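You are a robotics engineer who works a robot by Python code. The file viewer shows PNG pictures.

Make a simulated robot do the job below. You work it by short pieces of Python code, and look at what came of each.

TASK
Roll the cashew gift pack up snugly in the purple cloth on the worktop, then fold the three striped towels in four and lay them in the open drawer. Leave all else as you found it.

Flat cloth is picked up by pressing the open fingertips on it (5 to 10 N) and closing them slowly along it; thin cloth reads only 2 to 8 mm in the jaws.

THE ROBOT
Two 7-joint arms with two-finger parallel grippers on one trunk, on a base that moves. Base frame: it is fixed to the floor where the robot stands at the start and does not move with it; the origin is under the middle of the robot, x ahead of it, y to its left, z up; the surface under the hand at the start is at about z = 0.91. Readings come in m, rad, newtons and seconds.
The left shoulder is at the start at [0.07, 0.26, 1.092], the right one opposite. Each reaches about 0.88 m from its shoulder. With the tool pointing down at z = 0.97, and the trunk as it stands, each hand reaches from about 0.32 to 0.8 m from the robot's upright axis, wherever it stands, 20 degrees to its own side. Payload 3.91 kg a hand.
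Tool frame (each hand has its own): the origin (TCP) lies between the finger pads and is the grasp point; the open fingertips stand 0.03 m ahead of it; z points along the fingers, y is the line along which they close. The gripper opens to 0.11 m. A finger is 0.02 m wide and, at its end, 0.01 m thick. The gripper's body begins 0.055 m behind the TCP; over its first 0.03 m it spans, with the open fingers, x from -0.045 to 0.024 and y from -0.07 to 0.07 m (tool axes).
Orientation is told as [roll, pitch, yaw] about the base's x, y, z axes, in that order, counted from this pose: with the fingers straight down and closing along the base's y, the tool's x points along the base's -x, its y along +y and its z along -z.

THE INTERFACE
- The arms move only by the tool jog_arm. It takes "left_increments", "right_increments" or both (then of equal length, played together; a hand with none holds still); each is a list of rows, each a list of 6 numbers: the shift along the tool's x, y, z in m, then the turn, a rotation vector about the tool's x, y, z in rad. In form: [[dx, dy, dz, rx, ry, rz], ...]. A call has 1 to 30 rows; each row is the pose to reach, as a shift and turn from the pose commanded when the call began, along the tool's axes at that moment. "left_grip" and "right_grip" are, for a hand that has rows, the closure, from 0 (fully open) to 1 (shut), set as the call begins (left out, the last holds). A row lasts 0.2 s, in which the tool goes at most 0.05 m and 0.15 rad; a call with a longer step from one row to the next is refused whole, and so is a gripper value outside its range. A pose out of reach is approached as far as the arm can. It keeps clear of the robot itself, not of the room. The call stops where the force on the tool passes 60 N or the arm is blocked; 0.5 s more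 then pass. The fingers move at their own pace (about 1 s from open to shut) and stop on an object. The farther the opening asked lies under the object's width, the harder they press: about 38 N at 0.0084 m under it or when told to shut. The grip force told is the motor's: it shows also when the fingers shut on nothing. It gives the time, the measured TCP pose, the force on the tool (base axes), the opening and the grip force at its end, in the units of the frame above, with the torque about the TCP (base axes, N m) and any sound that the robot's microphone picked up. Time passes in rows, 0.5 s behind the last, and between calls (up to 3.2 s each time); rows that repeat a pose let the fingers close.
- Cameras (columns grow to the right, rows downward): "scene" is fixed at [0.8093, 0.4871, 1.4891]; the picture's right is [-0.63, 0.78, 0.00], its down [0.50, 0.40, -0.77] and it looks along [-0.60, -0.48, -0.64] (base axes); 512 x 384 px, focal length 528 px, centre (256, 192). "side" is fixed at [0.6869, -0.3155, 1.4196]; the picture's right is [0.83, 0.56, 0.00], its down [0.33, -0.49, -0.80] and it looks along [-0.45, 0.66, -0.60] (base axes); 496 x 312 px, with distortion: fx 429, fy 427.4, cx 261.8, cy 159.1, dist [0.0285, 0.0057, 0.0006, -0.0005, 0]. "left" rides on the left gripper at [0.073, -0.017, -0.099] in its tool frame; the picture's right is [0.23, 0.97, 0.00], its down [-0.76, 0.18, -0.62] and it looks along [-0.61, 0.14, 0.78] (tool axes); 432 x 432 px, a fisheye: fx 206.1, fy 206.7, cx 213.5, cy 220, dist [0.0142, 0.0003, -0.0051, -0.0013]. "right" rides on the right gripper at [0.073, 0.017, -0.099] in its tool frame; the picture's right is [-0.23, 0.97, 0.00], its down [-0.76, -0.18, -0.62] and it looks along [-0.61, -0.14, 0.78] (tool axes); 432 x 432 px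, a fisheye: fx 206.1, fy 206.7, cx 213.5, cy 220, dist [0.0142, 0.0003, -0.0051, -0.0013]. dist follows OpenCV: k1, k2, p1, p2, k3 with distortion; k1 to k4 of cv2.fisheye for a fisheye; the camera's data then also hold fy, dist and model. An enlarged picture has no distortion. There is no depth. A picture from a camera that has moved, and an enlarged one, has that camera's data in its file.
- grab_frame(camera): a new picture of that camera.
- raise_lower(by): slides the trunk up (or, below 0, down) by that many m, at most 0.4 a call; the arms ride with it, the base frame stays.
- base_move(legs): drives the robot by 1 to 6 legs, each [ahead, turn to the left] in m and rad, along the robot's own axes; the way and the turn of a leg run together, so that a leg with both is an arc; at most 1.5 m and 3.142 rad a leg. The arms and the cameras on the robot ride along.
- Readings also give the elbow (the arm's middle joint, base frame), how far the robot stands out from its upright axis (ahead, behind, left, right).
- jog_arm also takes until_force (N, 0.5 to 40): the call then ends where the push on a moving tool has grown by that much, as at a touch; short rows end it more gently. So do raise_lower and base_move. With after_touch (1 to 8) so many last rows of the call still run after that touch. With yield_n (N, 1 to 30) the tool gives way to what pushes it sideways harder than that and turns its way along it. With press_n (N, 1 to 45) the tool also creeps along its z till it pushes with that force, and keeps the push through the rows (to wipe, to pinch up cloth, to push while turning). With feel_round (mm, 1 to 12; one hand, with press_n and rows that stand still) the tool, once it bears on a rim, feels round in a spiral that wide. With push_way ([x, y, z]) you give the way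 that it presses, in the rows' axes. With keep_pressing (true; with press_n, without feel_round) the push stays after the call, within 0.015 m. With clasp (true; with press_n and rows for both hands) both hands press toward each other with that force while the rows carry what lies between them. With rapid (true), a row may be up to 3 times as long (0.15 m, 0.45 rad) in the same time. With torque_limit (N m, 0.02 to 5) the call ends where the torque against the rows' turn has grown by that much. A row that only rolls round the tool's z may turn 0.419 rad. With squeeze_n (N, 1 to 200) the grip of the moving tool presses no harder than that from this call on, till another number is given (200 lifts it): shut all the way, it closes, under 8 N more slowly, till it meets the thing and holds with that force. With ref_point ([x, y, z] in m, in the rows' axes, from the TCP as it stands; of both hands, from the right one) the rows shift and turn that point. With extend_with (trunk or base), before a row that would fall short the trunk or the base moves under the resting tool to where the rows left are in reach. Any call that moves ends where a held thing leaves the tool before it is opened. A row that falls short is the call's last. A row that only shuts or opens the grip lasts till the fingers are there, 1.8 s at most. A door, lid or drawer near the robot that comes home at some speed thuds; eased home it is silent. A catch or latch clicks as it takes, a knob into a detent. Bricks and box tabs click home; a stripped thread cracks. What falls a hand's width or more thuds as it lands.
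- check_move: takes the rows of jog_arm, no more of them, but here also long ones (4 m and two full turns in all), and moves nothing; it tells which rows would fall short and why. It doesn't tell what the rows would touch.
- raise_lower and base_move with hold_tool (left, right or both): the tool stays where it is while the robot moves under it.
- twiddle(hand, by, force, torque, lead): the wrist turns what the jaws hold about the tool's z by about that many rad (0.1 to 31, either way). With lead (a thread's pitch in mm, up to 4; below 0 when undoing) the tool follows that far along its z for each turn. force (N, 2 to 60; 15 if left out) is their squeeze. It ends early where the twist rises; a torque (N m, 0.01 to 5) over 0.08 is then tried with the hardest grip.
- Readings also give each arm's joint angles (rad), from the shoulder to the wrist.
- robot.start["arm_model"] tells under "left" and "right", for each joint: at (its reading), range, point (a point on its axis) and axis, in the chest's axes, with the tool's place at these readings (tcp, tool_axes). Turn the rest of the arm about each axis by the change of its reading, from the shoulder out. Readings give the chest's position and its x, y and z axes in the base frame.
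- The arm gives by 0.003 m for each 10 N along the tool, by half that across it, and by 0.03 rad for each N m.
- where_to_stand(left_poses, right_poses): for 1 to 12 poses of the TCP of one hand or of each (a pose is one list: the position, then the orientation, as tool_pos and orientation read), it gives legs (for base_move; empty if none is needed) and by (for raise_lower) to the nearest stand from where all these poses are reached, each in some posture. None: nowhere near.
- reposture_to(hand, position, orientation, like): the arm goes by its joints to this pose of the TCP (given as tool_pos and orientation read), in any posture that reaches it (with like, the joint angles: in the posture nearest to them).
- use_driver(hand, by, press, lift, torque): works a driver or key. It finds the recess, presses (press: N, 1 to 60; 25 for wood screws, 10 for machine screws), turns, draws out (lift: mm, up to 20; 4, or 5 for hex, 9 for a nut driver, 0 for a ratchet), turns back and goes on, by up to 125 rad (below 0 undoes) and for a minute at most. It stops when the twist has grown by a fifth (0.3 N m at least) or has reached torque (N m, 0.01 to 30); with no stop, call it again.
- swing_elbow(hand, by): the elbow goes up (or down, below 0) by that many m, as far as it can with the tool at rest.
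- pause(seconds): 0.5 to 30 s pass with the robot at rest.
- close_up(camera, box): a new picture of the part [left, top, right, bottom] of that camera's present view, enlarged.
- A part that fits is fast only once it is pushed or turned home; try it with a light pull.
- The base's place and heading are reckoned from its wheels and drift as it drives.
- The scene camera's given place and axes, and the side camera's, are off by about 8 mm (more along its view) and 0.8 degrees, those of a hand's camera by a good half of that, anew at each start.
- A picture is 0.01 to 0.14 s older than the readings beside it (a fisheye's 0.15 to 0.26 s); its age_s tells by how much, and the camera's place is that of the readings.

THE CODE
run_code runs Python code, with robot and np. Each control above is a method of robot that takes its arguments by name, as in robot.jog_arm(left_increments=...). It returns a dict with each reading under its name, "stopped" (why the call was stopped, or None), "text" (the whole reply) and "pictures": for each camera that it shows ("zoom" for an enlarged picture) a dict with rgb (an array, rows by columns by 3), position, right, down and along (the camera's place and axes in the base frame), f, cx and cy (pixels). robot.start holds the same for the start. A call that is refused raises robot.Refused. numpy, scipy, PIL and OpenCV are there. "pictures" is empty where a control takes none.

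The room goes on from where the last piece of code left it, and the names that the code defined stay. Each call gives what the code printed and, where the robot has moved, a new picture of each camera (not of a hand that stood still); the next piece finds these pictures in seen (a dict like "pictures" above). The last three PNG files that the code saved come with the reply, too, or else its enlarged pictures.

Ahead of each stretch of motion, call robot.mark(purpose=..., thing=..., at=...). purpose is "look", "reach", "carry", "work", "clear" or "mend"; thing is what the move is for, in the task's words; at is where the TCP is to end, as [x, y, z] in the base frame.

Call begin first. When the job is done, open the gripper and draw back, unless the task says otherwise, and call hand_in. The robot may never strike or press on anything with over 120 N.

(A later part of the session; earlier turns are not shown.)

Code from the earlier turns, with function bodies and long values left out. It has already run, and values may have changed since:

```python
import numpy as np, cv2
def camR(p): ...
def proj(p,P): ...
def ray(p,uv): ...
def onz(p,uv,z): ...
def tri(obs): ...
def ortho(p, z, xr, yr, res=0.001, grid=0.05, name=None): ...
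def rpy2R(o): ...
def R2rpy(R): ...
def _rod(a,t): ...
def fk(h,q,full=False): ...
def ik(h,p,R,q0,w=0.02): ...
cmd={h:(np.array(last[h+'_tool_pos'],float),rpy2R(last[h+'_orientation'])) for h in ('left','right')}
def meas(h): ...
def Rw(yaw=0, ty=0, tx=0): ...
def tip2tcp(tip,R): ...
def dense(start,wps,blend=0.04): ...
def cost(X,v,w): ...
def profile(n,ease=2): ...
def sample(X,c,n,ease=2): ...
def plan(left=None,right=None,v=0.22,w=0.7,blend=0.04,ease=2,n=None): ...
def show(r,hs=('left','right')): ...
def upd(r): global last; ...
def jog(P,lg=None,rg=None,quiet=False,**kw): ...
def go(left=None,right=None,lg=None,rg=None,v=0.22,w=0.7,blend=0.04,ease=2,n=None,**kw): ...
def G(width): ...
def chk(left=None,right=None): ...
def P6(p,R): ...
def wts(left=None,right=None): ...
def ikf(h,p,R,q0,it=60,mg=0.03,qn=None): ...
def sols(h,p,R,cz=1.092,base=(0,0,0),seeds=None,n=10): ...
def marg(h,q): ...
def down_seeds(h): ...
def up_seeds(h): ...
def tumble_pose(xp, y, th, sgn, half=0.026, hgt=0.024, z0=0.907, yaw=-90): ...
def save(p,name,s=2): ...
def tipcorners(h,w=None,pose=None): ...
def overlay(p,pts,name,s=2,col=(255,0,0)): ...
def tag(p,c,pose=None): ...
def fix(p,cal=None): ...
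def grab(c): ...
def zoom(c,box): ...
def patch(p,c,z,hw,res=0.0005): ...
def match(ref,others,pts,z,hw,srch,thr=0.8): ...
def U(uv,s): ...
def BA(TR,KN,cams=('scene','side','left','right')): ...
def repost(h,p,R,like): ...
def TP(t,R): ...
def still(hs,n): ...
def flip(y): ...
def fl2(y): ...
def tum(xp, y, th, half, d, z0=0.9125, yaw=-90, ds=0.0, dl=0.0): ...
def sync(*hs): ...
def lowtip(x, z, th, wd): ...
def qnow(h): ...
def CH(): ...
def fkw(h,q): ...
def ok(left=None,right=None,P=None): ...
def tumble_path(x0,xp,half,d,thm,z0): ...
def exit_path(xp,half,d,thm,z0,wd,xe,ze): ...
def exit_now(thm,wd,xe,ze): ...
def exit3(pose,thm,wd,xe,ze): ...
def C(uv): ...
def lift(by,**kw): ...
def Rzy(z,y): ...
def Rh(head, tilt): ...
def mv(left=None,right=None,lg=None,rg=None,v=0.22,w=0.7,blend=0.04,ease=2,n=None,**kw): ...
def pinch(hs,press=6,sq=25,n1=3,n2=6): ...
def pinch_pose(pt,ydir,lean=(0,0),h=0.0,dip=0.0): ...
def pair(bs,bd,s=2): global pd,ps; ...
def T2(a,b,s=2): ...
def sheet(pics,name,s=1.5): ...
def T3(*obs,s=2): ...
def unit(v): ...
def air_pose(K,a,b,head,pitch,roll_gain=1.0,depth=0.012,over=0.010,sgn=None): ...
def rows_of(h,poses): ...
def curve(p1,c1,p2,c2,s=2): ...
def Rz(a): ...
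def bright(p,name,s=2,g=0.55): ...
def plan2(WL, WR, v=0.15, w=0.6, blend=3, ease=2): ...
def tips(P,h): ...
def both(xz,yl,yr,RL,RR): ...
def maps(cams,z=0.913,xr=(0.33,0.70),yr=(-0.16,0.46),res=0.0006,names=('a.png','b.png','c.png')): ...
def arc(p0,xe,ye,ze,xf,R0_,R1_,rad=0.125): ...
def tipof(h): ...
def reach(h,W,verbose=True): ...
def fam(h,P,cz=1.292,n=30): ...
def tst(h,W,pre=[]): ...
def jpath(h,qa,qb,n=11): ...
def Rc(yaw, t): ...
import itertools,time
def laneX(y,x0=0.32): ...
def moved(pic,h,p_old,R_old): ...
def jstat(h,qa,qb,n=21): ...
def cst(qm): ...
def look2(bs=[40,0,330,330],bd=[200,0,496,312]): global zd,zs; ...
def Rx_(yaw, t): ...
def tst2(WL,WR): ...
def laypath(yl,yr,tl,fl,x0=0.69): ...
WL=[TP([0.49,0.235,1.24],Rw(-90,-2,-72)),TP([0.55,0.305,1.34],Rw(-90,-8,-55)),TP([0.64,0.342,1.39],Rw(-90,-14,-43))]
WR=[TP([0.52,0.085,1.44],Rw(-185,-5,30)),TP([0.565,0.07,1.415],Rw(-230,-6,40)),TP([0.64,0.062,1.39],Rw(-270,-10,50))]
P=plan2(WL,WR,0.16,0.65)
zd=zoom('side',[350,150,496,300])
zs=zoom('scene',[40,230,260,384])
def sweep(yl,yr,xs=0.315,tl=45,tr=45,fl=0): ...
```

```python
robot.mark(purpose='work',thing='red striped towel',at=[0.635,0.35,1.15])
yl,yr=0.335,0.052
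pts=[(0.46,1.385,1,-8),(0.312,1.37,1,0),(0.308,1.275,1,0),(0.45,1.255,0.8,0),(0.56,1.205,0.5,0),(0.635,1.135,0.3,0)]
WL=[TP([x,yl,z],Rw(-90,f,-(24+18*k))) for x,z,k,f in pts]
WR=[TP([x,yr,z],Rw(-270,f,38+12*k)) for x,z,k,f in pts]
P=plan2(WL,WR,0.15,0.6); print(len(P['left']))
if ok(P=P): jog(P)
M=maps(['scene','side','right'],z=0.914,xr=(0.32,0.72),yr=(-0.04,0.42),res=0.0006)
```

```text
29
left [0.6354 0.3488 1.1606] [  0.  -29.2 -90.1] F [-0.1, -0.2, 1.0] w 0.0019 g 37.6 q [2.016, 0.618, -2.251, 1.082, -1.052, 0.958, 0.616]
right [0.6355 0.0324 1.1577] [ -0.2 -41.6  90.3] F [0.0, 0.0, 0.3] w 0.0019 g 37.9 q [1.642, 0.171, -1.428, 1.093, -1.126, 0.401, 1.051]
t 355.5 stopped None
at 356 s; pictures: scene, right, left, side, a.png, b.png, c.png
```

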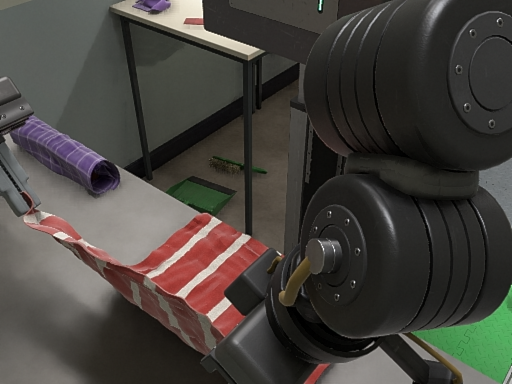

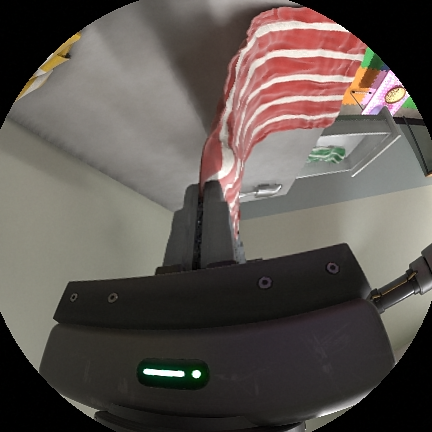

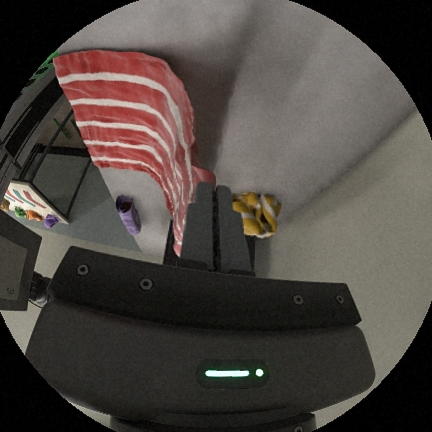

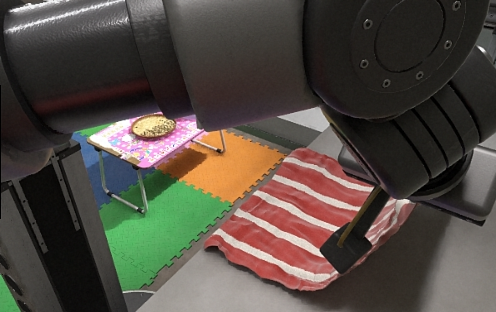

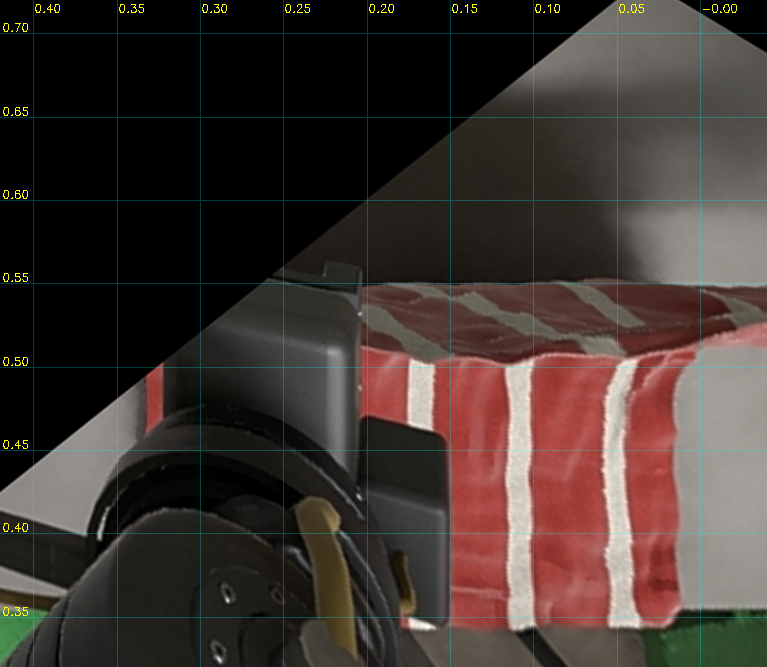

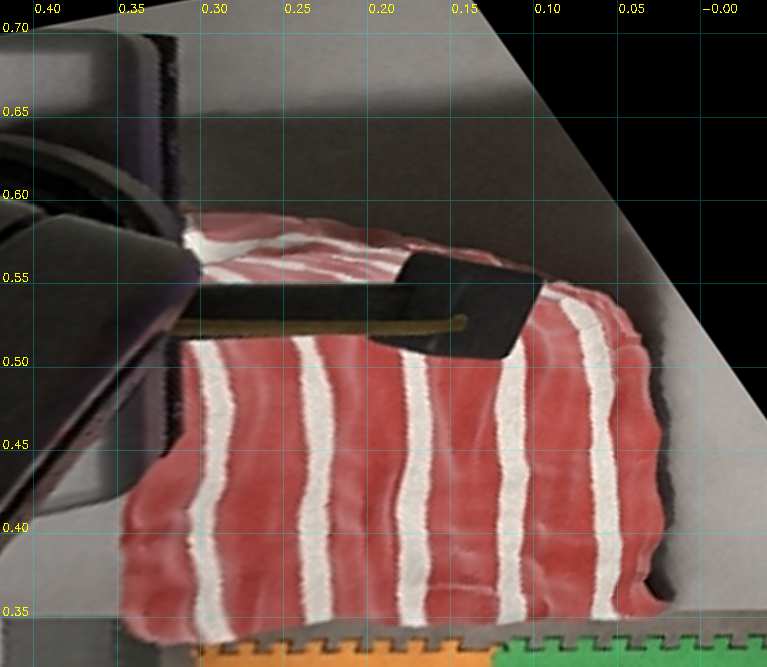

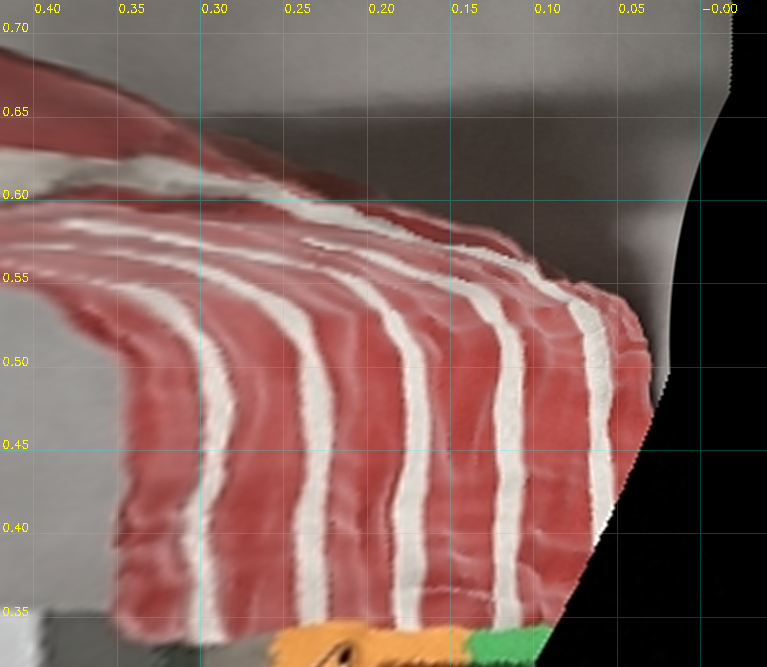

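```python
robot.mark(purpose='work',thing='red striped towel',at=[0.49,0.345,1.05])
pts=[(0.692,1.13,0.3,-8),(0.60,1.10,0.2,-4),(0.53,1.065,0.1,-4),(0.485,1.02,0,-6)]
WL=[TP([x,yl,z],Rw(-90,f,-(22+18*k))) for x,z,k,f in pts]
WR=[TP([x,yr,z],Rw(-270,f,37+12*k)) for x,z,k,f in pts]
P=plan2(WL,WR,0.11,0.6); print(len(P['left']))
if ok(P=P): jog(P)
M=maps(['scene','left','right'],z=0.914,xr=(0.32,0.72),yr=(-0.04,0.42),res=0.0006)
```

```text
16
left [0.4819 0.3462 1.0473] [  6.  -21.8 -90.1] F [0.4, -0.3, 0.9] w 0.0019 g 38.6 q [1.972, 1.063, -2.159, 1.97, -0.916, 0.243, 0.942]
right [0.4831 0.0332 1.0438] [ -6.1 -37.   90.4] F [0.1, 0.5, 0.4] w 0.0019 g 38.1 q [1.395, 0.344, -1.443, 1.895, -1.028, -0.199, 1.464]
t 360.7 stopped None
at 361 s; pictures: scene, right, left, side, a.png, b.png, c.png
```

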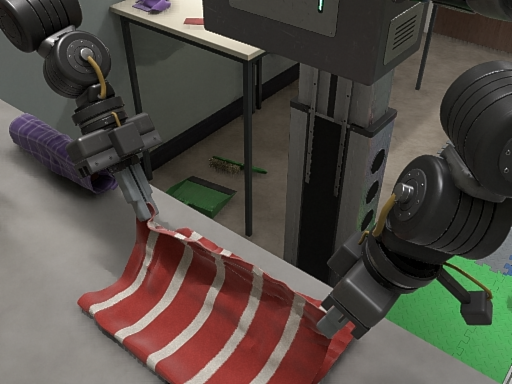

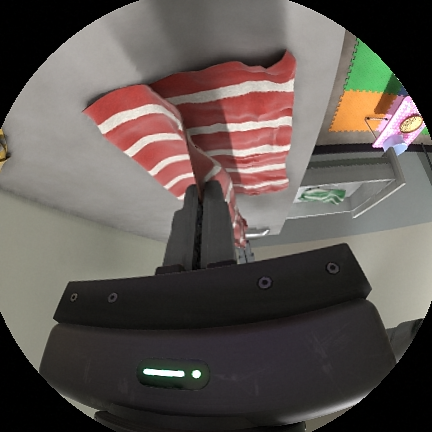

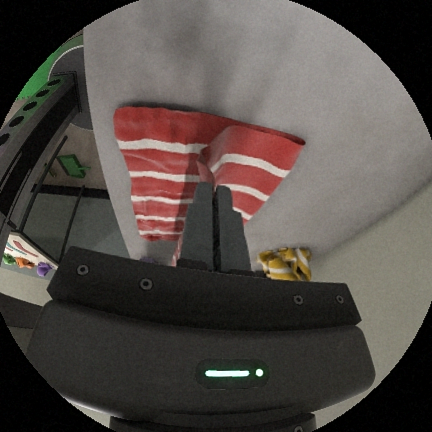

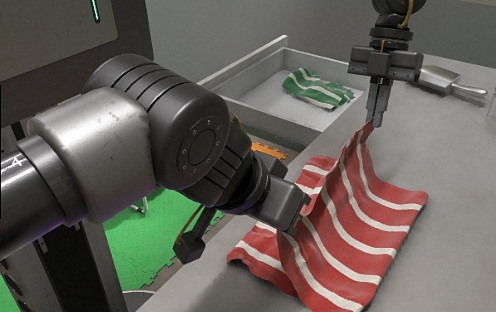

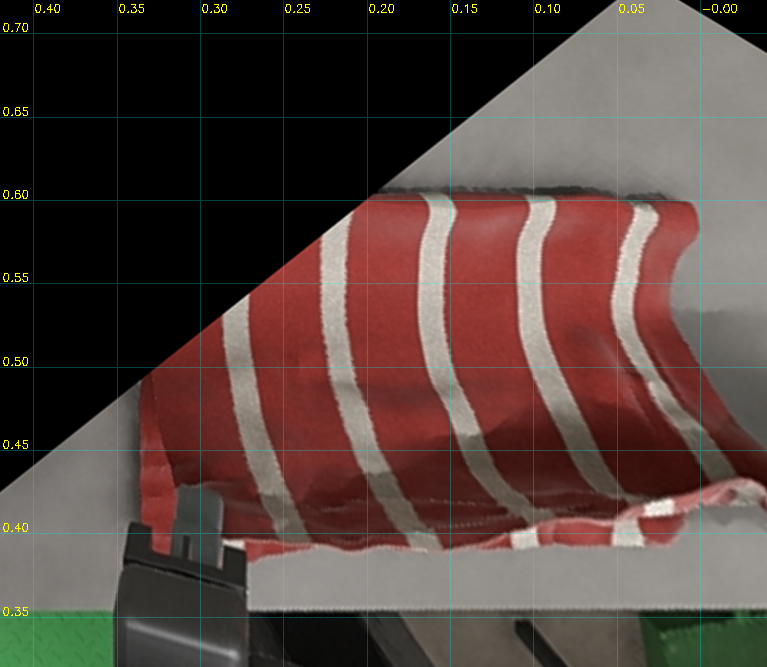

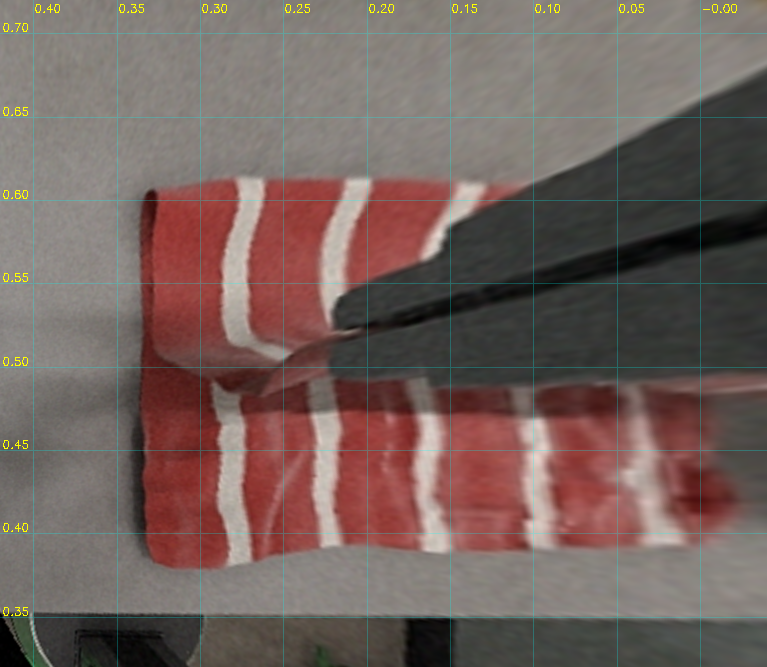

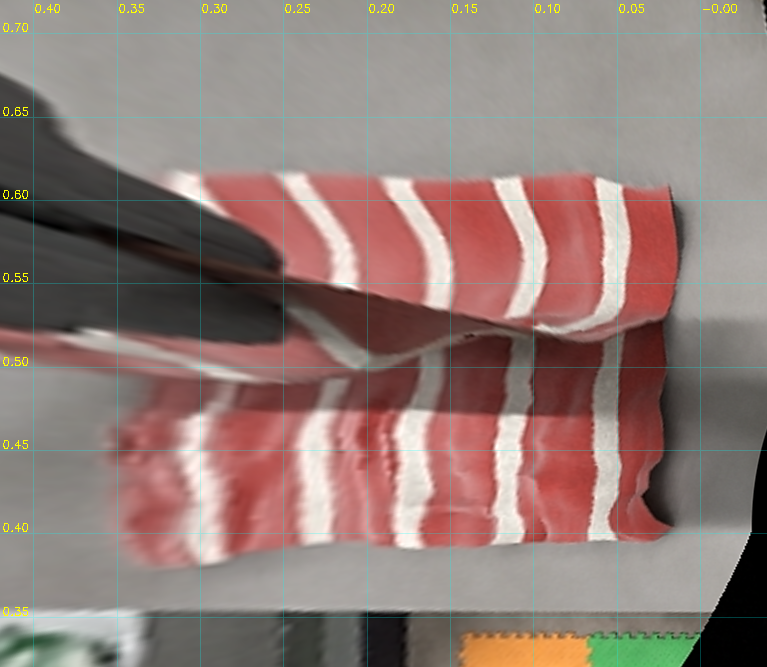

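```python
def lowest(h,P):
    s=-1 if h=='left' else 1
    pts=[[x,y,-0.055] for x in (-0.045,0.024) for y in (-0.07,0.07)]+[[0.073+a,s*0.017+b,-0.099+c] for a in (-0.02,0.025) for b in (-0.02,0.02) for c in (-0.025,0.02)]
    X=P[0]+np.array(pts)@P[1].T; return X[X[:,2].argmin()].round(3)
robot.mark(purpose='work',thing='red striped towel',at=[0.40,0.34,0.95])
WL=[TP([0.44,0.333,0.97],Rw(-90,-14,-21)),TP([0.408,0.331,0.925],Rw(-90,-22,-20))]
WR=[TP([0.44,0.050,0.97],Rw(-270,-14,35)),TP([0.411,0.048,0.927],Rw(-270,-20,33))]
print(lowest('left',WL[-1]),lowest('right',WR[-1]))
P=plan2(WL,WR,0.09,0.6); print(len(P['left']))
if ok(P=P): jog(P)
save(zoom('scene',[60,170,400,384]),'a.png'); save(grab('left'),'b.png'); save(grab('right'),'c.png')
```

```text
[0.311 0.372 0.966] [ 0.339 -0.083  0.949]
10
left [0.3969 0.3407 0.9513] [ 21.8 -20.  -90.1] F [0.5, -0.6, 1.7] w 0.0019 g 38.3 q [1.588, 1.306, -2.119, 2.309, -0.613, -0.407, 0.791]
right [0.4013 0.0316 0.9516] [-19.8 -33.4  90. ] F [0.4, 1.4, 2.5] w 0.0019 g 37.8 q [1.215, 0.265, -1.642, 2.154, -1.03, -0.843, 1.656]
t 363.2 stopped None
at 363 s; pictures: scene, right, left, side, a.png, b.png, c.png
```

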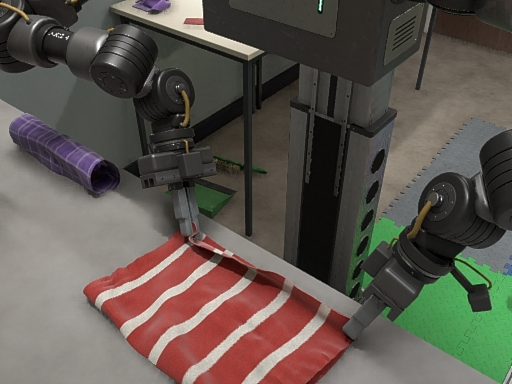

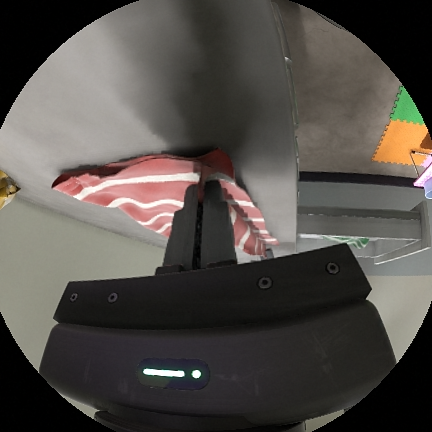

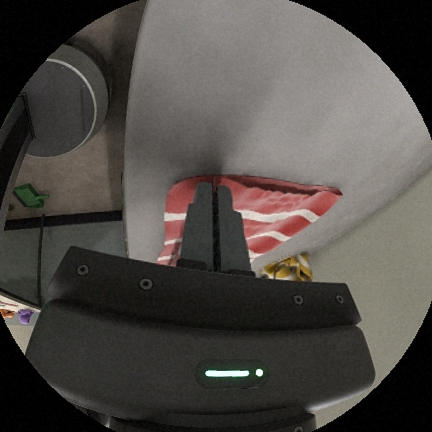

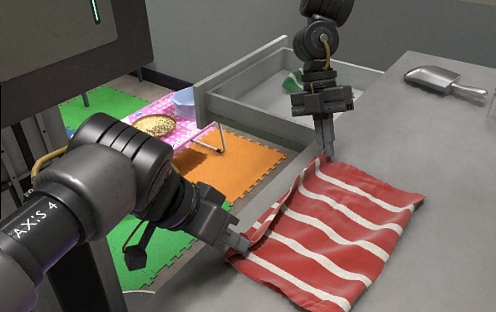

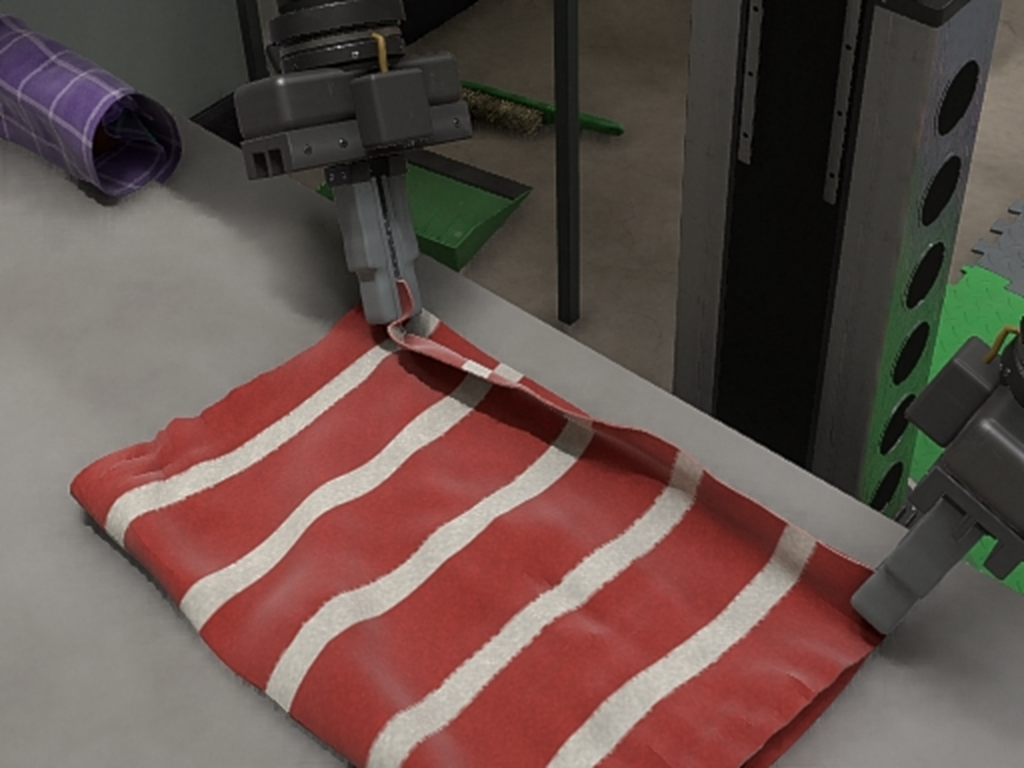

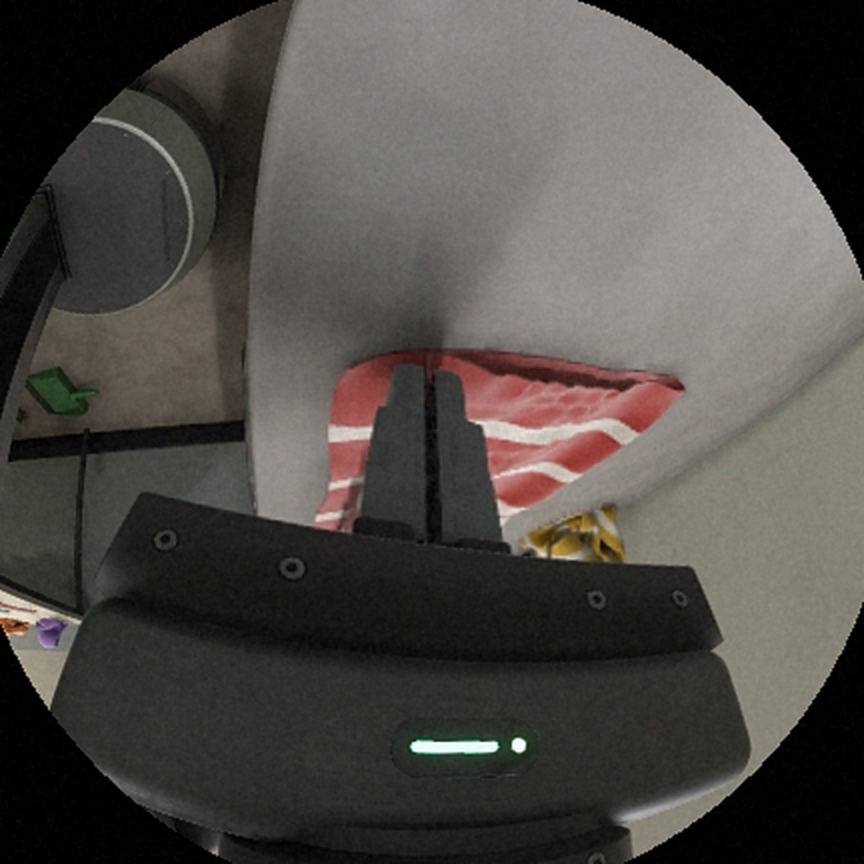

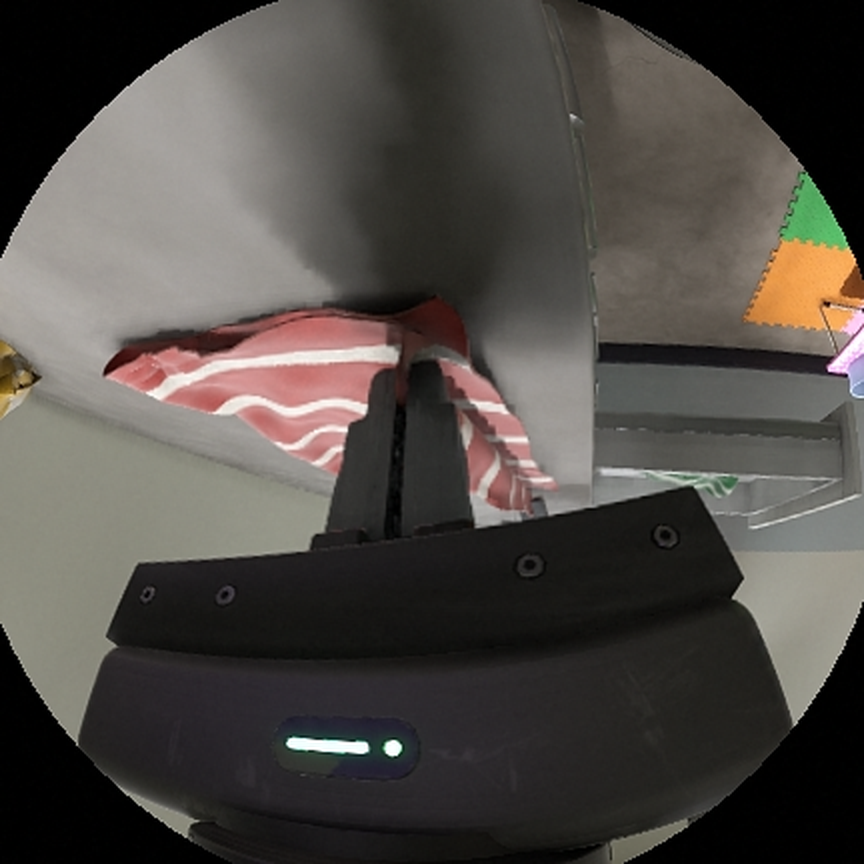

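```python
robot.mark(purpose='clear',thing='red striped towel',at=[0.48,0.24,1.08])
RL=cmd['left'][1]; RR=cmd['right'][1]
P={'left':[TP([0.406,0.331,0.928],RL),TP([0.403,0.332,0.930],RL),TP([0.398,0.333,0.931],RL)],'right':[TP([0.409,0.048,0.930],RR),TP([0.406,0.047,0.932],RR),TP([0.400,0.046,0.933],RR)]}
c0=dict(cmd); cmd['left']=P['left'][-1]; cmd['right']=P['right'][-1]
P2=plan2([TP([0.378,0.342,0.945],Rw(-90,-18,-20)),TP([0.39,0.335,1.0],Rw(-105,-8,-14)),TP([0.48,0.24,1.06],Rw(-150,0,-4))],
         [TP([0.378,0.036,0.950],Rw(-270,-16,33)),TP([0.39,0.01,1.01],Rw(-268,-6,28)),TP([0.45,-0.10,1.08],Rw(-240,0,12))],0.15,0.7)
cmd.update(c0); P={h:P[h]+P2[h] for h in P}
if ok(P=P): jog(P,lg=G(0.03),rg=G(0.03))
M=maps(['scene','side','left'],z=0.916,xr=(0.34,0.66),yr=(-0.02,0.38),res=0.0005)
```

```text
left [0.4806 0.2413 1.089 ] [   3.1   -2.  -150.1] F [0.1, 0.9, 0.4] w 0.0299 g 0.0 q [1.97, 0.639, -1.96, 2.016, -1.243, 0.244, 0.312]
right [ 0.4512 -0.1077  1.1094] [ -6.2 -10.3 120.6] F [-0.1, -0.1, 0.4] w 0.0299 g 0.0 q [1.89, 0.447, -1.737, 2.08, -1.192, 0.216, 1.154]
t 366.9 stopped None
at 367 s; pictures: scene, right, left, side, a.png, b.png, c.png
```

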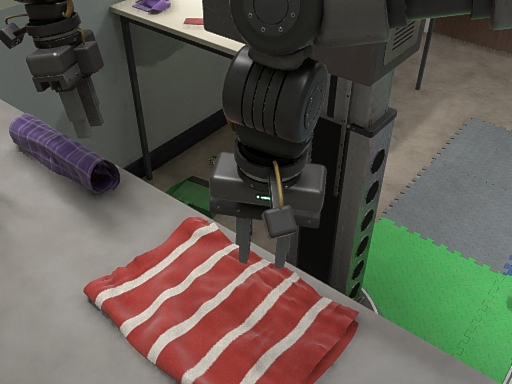

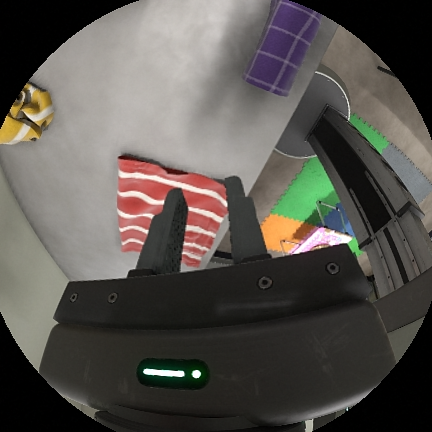

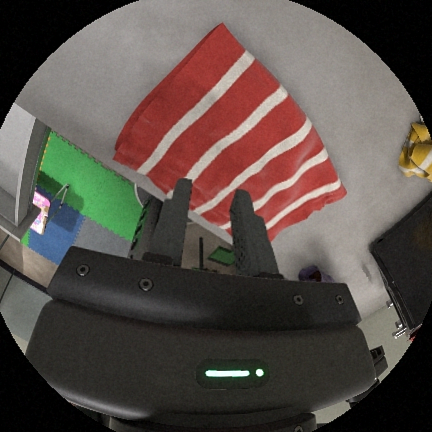

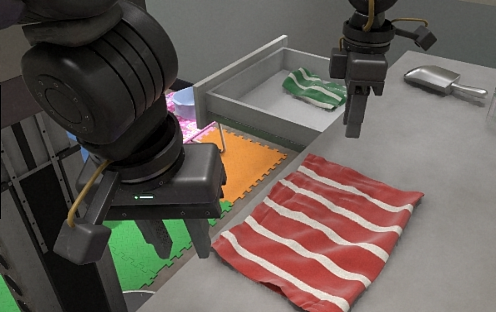

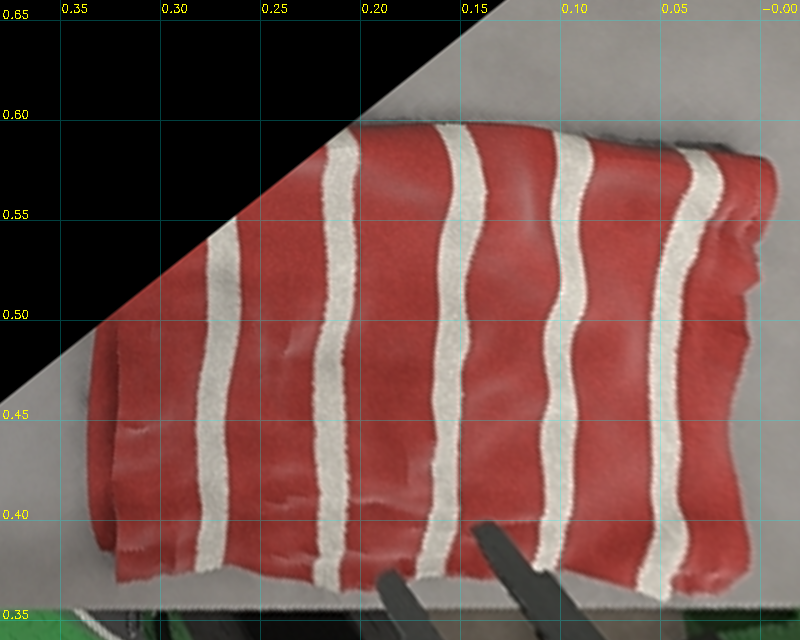

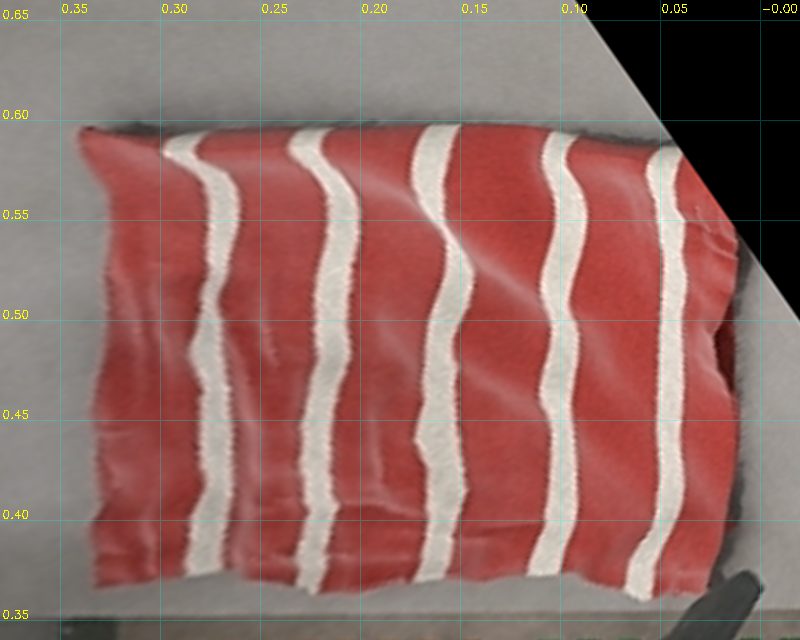

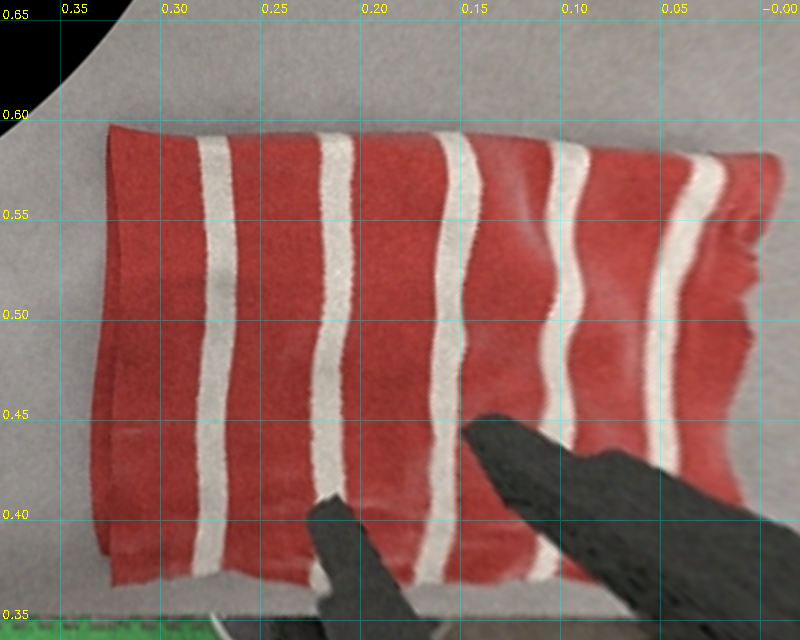

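```python
robot.mark(purpose='reach',thing='red striped towel',at=[0.487,0.171,0.945])
Pp=pinch_pose((0.487,0.171),(-0.035,-1),h=0.005)
mv(left=[(Pp[0]+[0,0.003,0.045],Pp[1]),Pp],lg=G(0.098),v=0.15,blend=0.03)
robot.mark(purpose='work',thing='red striped towel',at=[0.487,0.171,0.942])
r=pinch('left',press=8,sq=30,n1=2,n2=8)
save(grab('left'),'a.png'); save(zoom('scene',[80,190,380,384]),'b.png'); save(zoom('side',[200,130,440,312]),'c.png')
```

```text
left [0.4875 0.171  0.9446] [ -0.3  -0.2 178.2] F [0.0, 0.3, 0.4] w 0.0983 g 0.0 q [1.696, 0.361, -2.094, 1.838, -1.084, -0.005, -0.159]
t 368.9 stopped None
pressed [[1.1, 0.2, 4.8]] [0.9418]
left [0.4871 0.17   0.9416] [ -0.1  -0.1 177.8] F [-0.4, -0.9, 8.0] w 0.0117 g 26.8 q [1.688, 0.361, -2.093, 1.833, -1.08, -0.012, -0.171]
t 373.9 stopped None
at 374 s; pictures: scene, left, side, a.png, b.png, c.png
```

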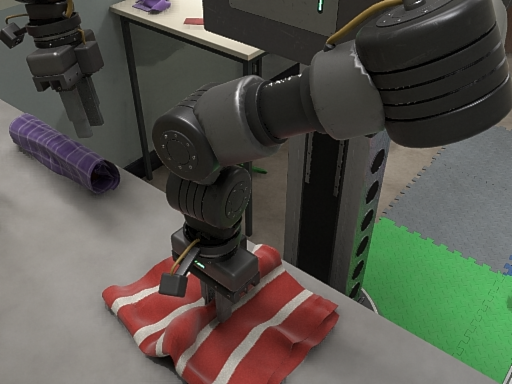

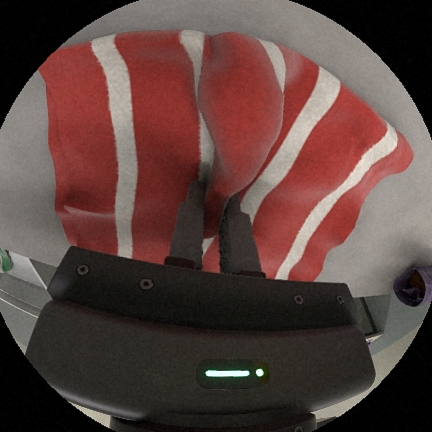

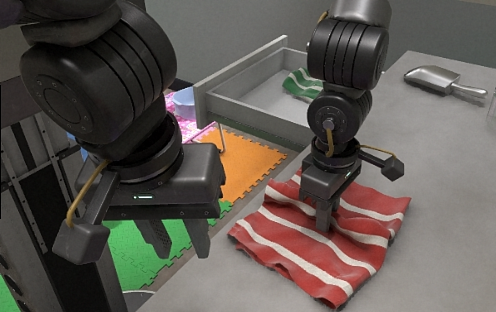

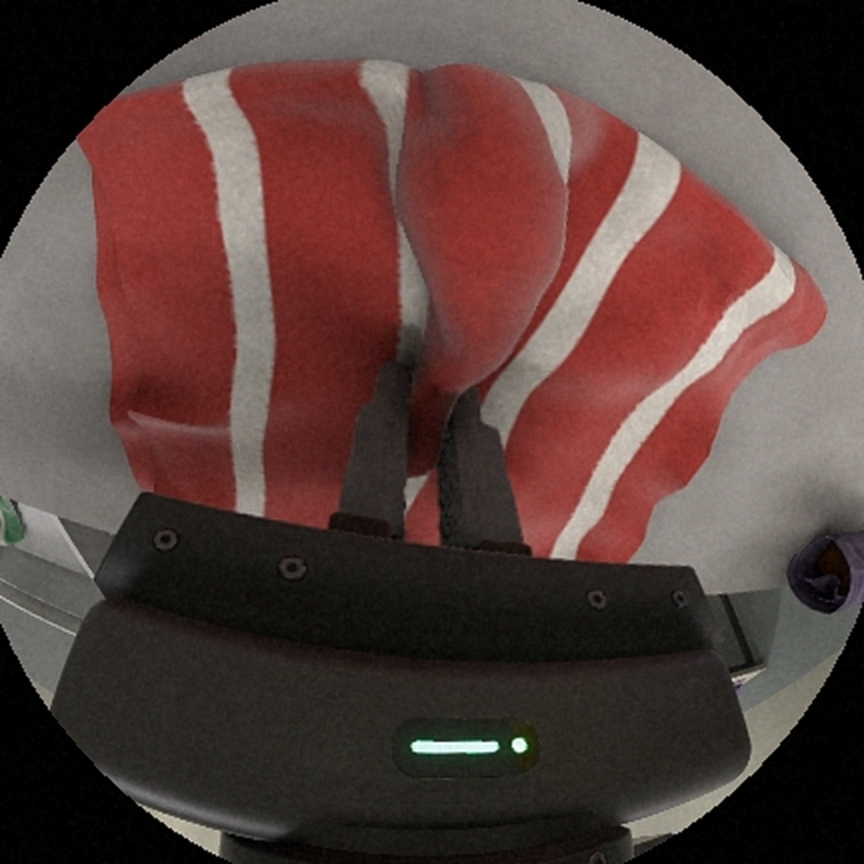

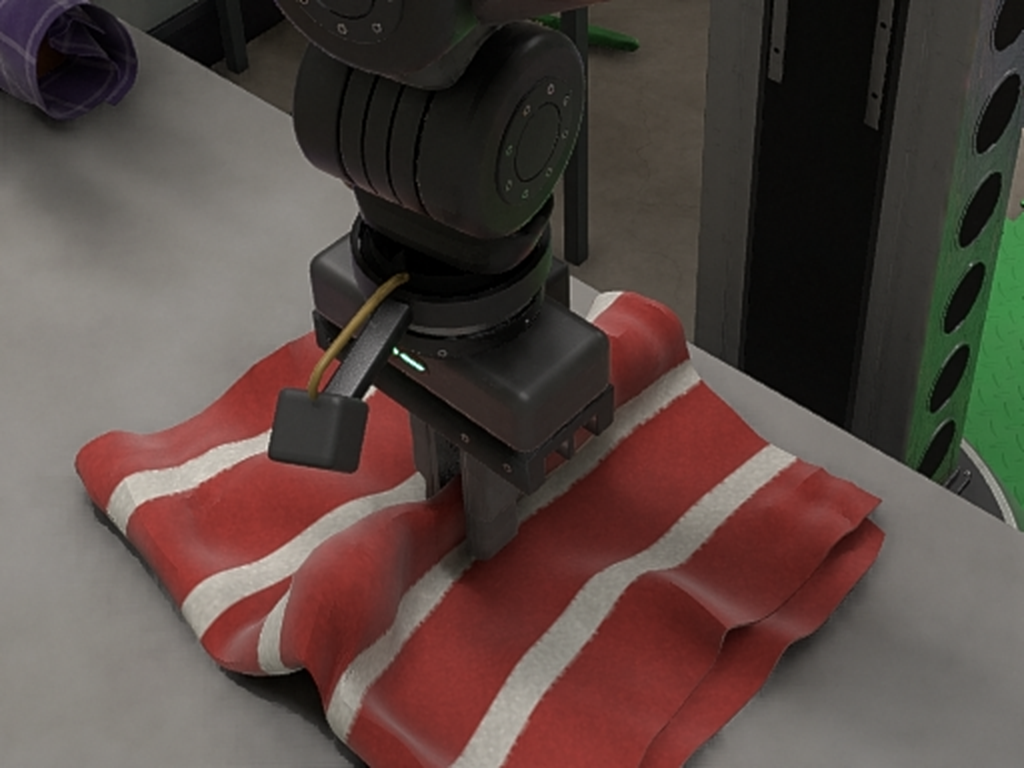

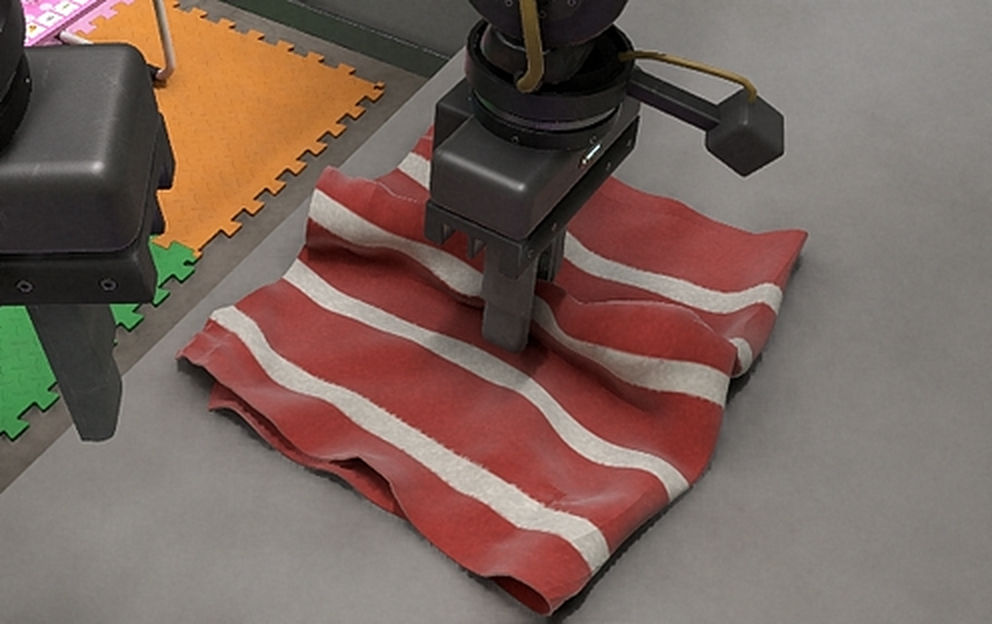

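```python
robot.mark(purpose='work',thing='red striped towel',at=[0.487,0.171,1.01])
cmd['left']=(meas('left')[0],Pp[1])
P={'left':[TP([0.487,0.170,z],Pp[1]) for z in (0.9125,0.9135,0.915,0.922,0.936,0.954,0.97,0.978)]}
jog(P,lg=1,squeeze_n=200)
save(grab('left'),'a.png'); save(zoom('scene',[80,170,380,384]),'b.png'); save(zoom('side',[200,110,440,300]),'c.png')
```

```text
left [0.4871 0.171  1.0053] [ -0.3  -0.2 177.8] F [0.1, 0.0, -0.4] w 0.0116 g 26.5 q [1.808, 0.387, -2.03, 1.908, -1.161, 0.091, -0.12]
t 376.0 stopped None
at 376 s; pictures: scene, left, side, a.png, b.png, c.png
```

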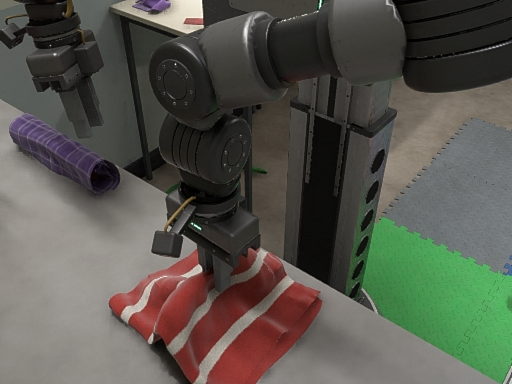

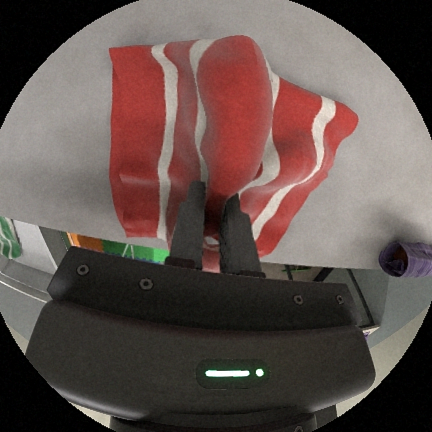

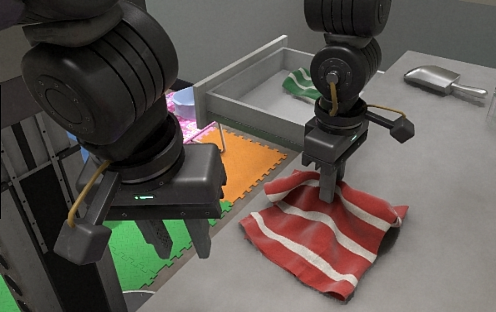

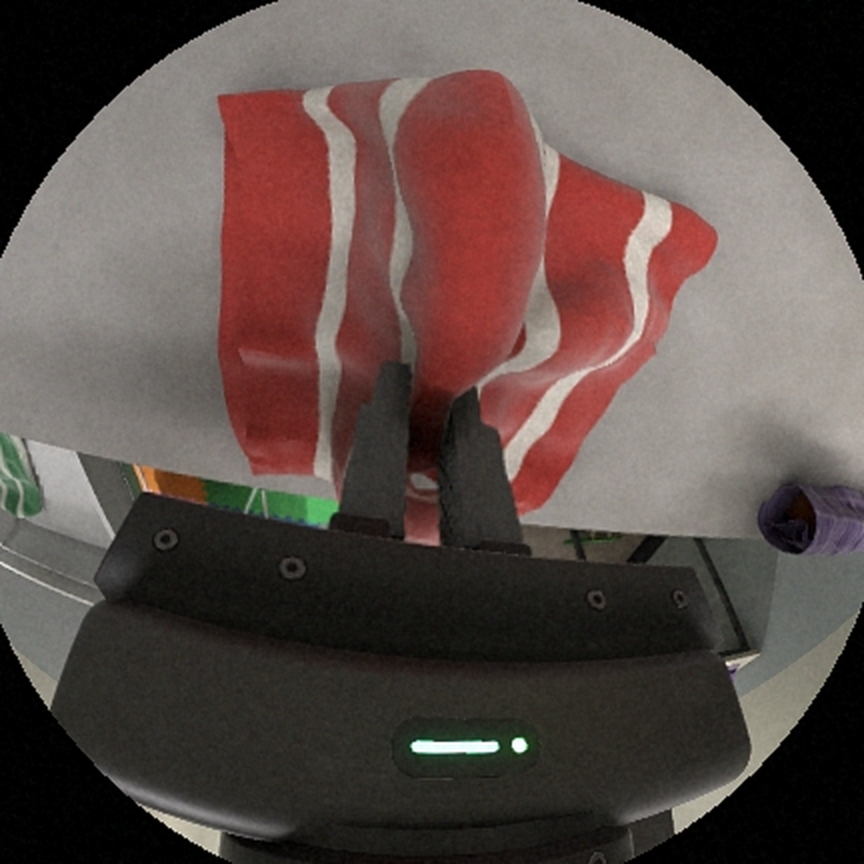

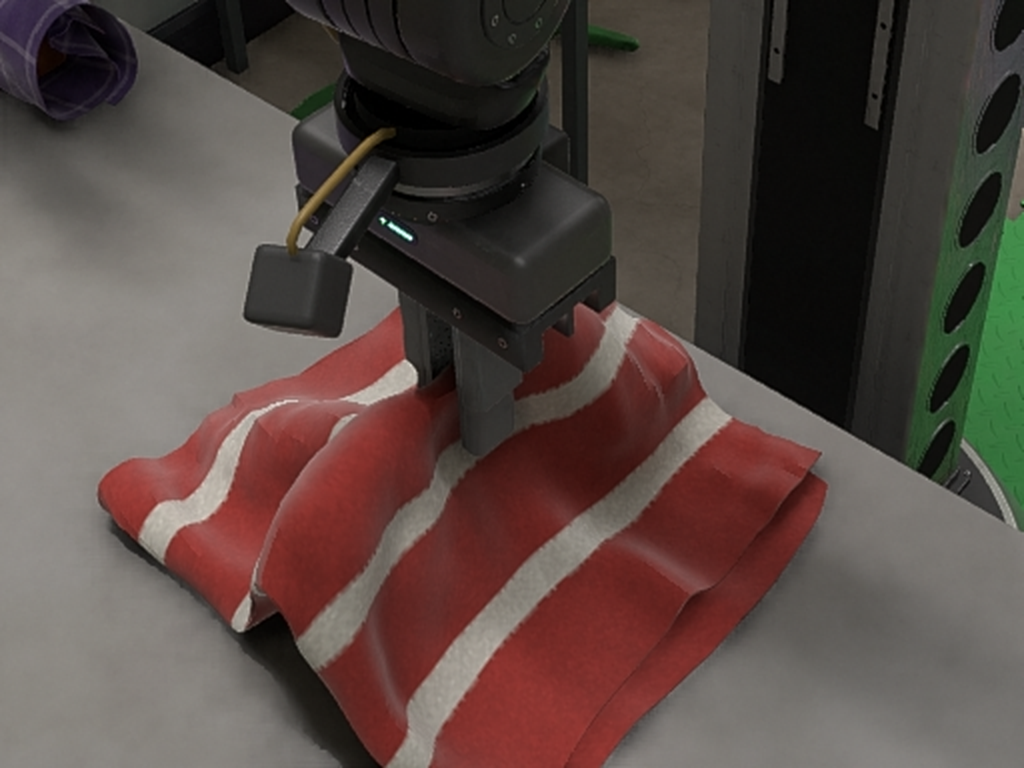

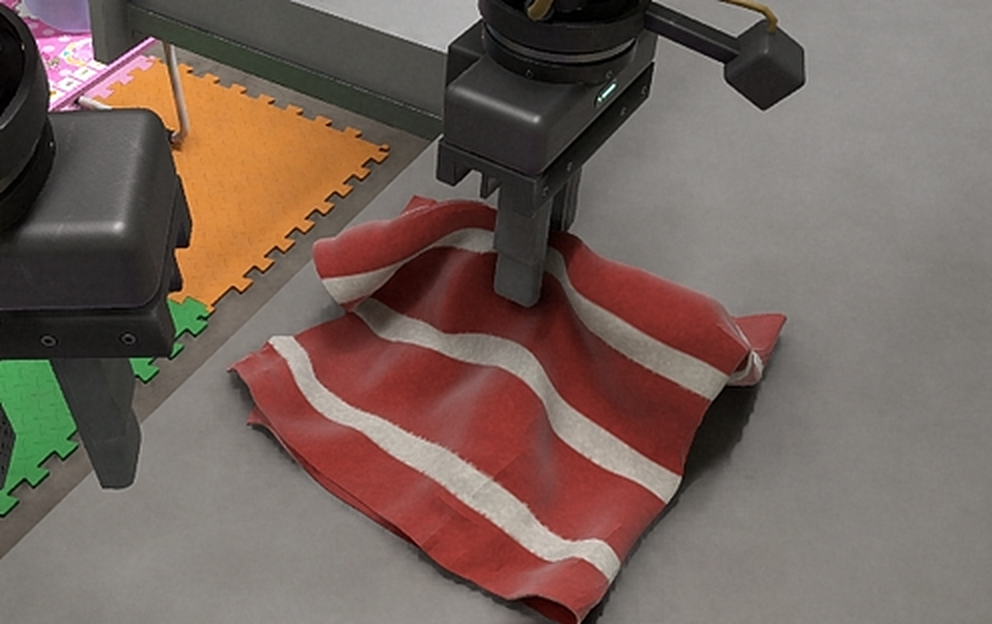

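```python
robot.mark(purpose='work',thing='red striped towel',at=[0.48,0.18,1.11])
mv(left=[TP([0.487,0.171,1.04],Pp[1]),TP([0.48,0.18,1.085],Rc(-178,2))],v=0.11)
save(grab('left'),'a.png'); save(zoom('scene',[90,130,350,360]),'b.png'); save(zoom('side',[220,70,440,250]),'c.png')
```

```text
left [0.4799 0.1816 1.1122] [   1.7   -0.1 -178.1] F [0.2, -0.5, -0.6] w 0.0116 g 26.2 q [2.016, 0.469, -1.934, 1.995, -1.237, 0.298, -0.03]
t 377.9 stopped None
at 379 s; pictures: scene, left, side, a.png, b.png, c.png
```

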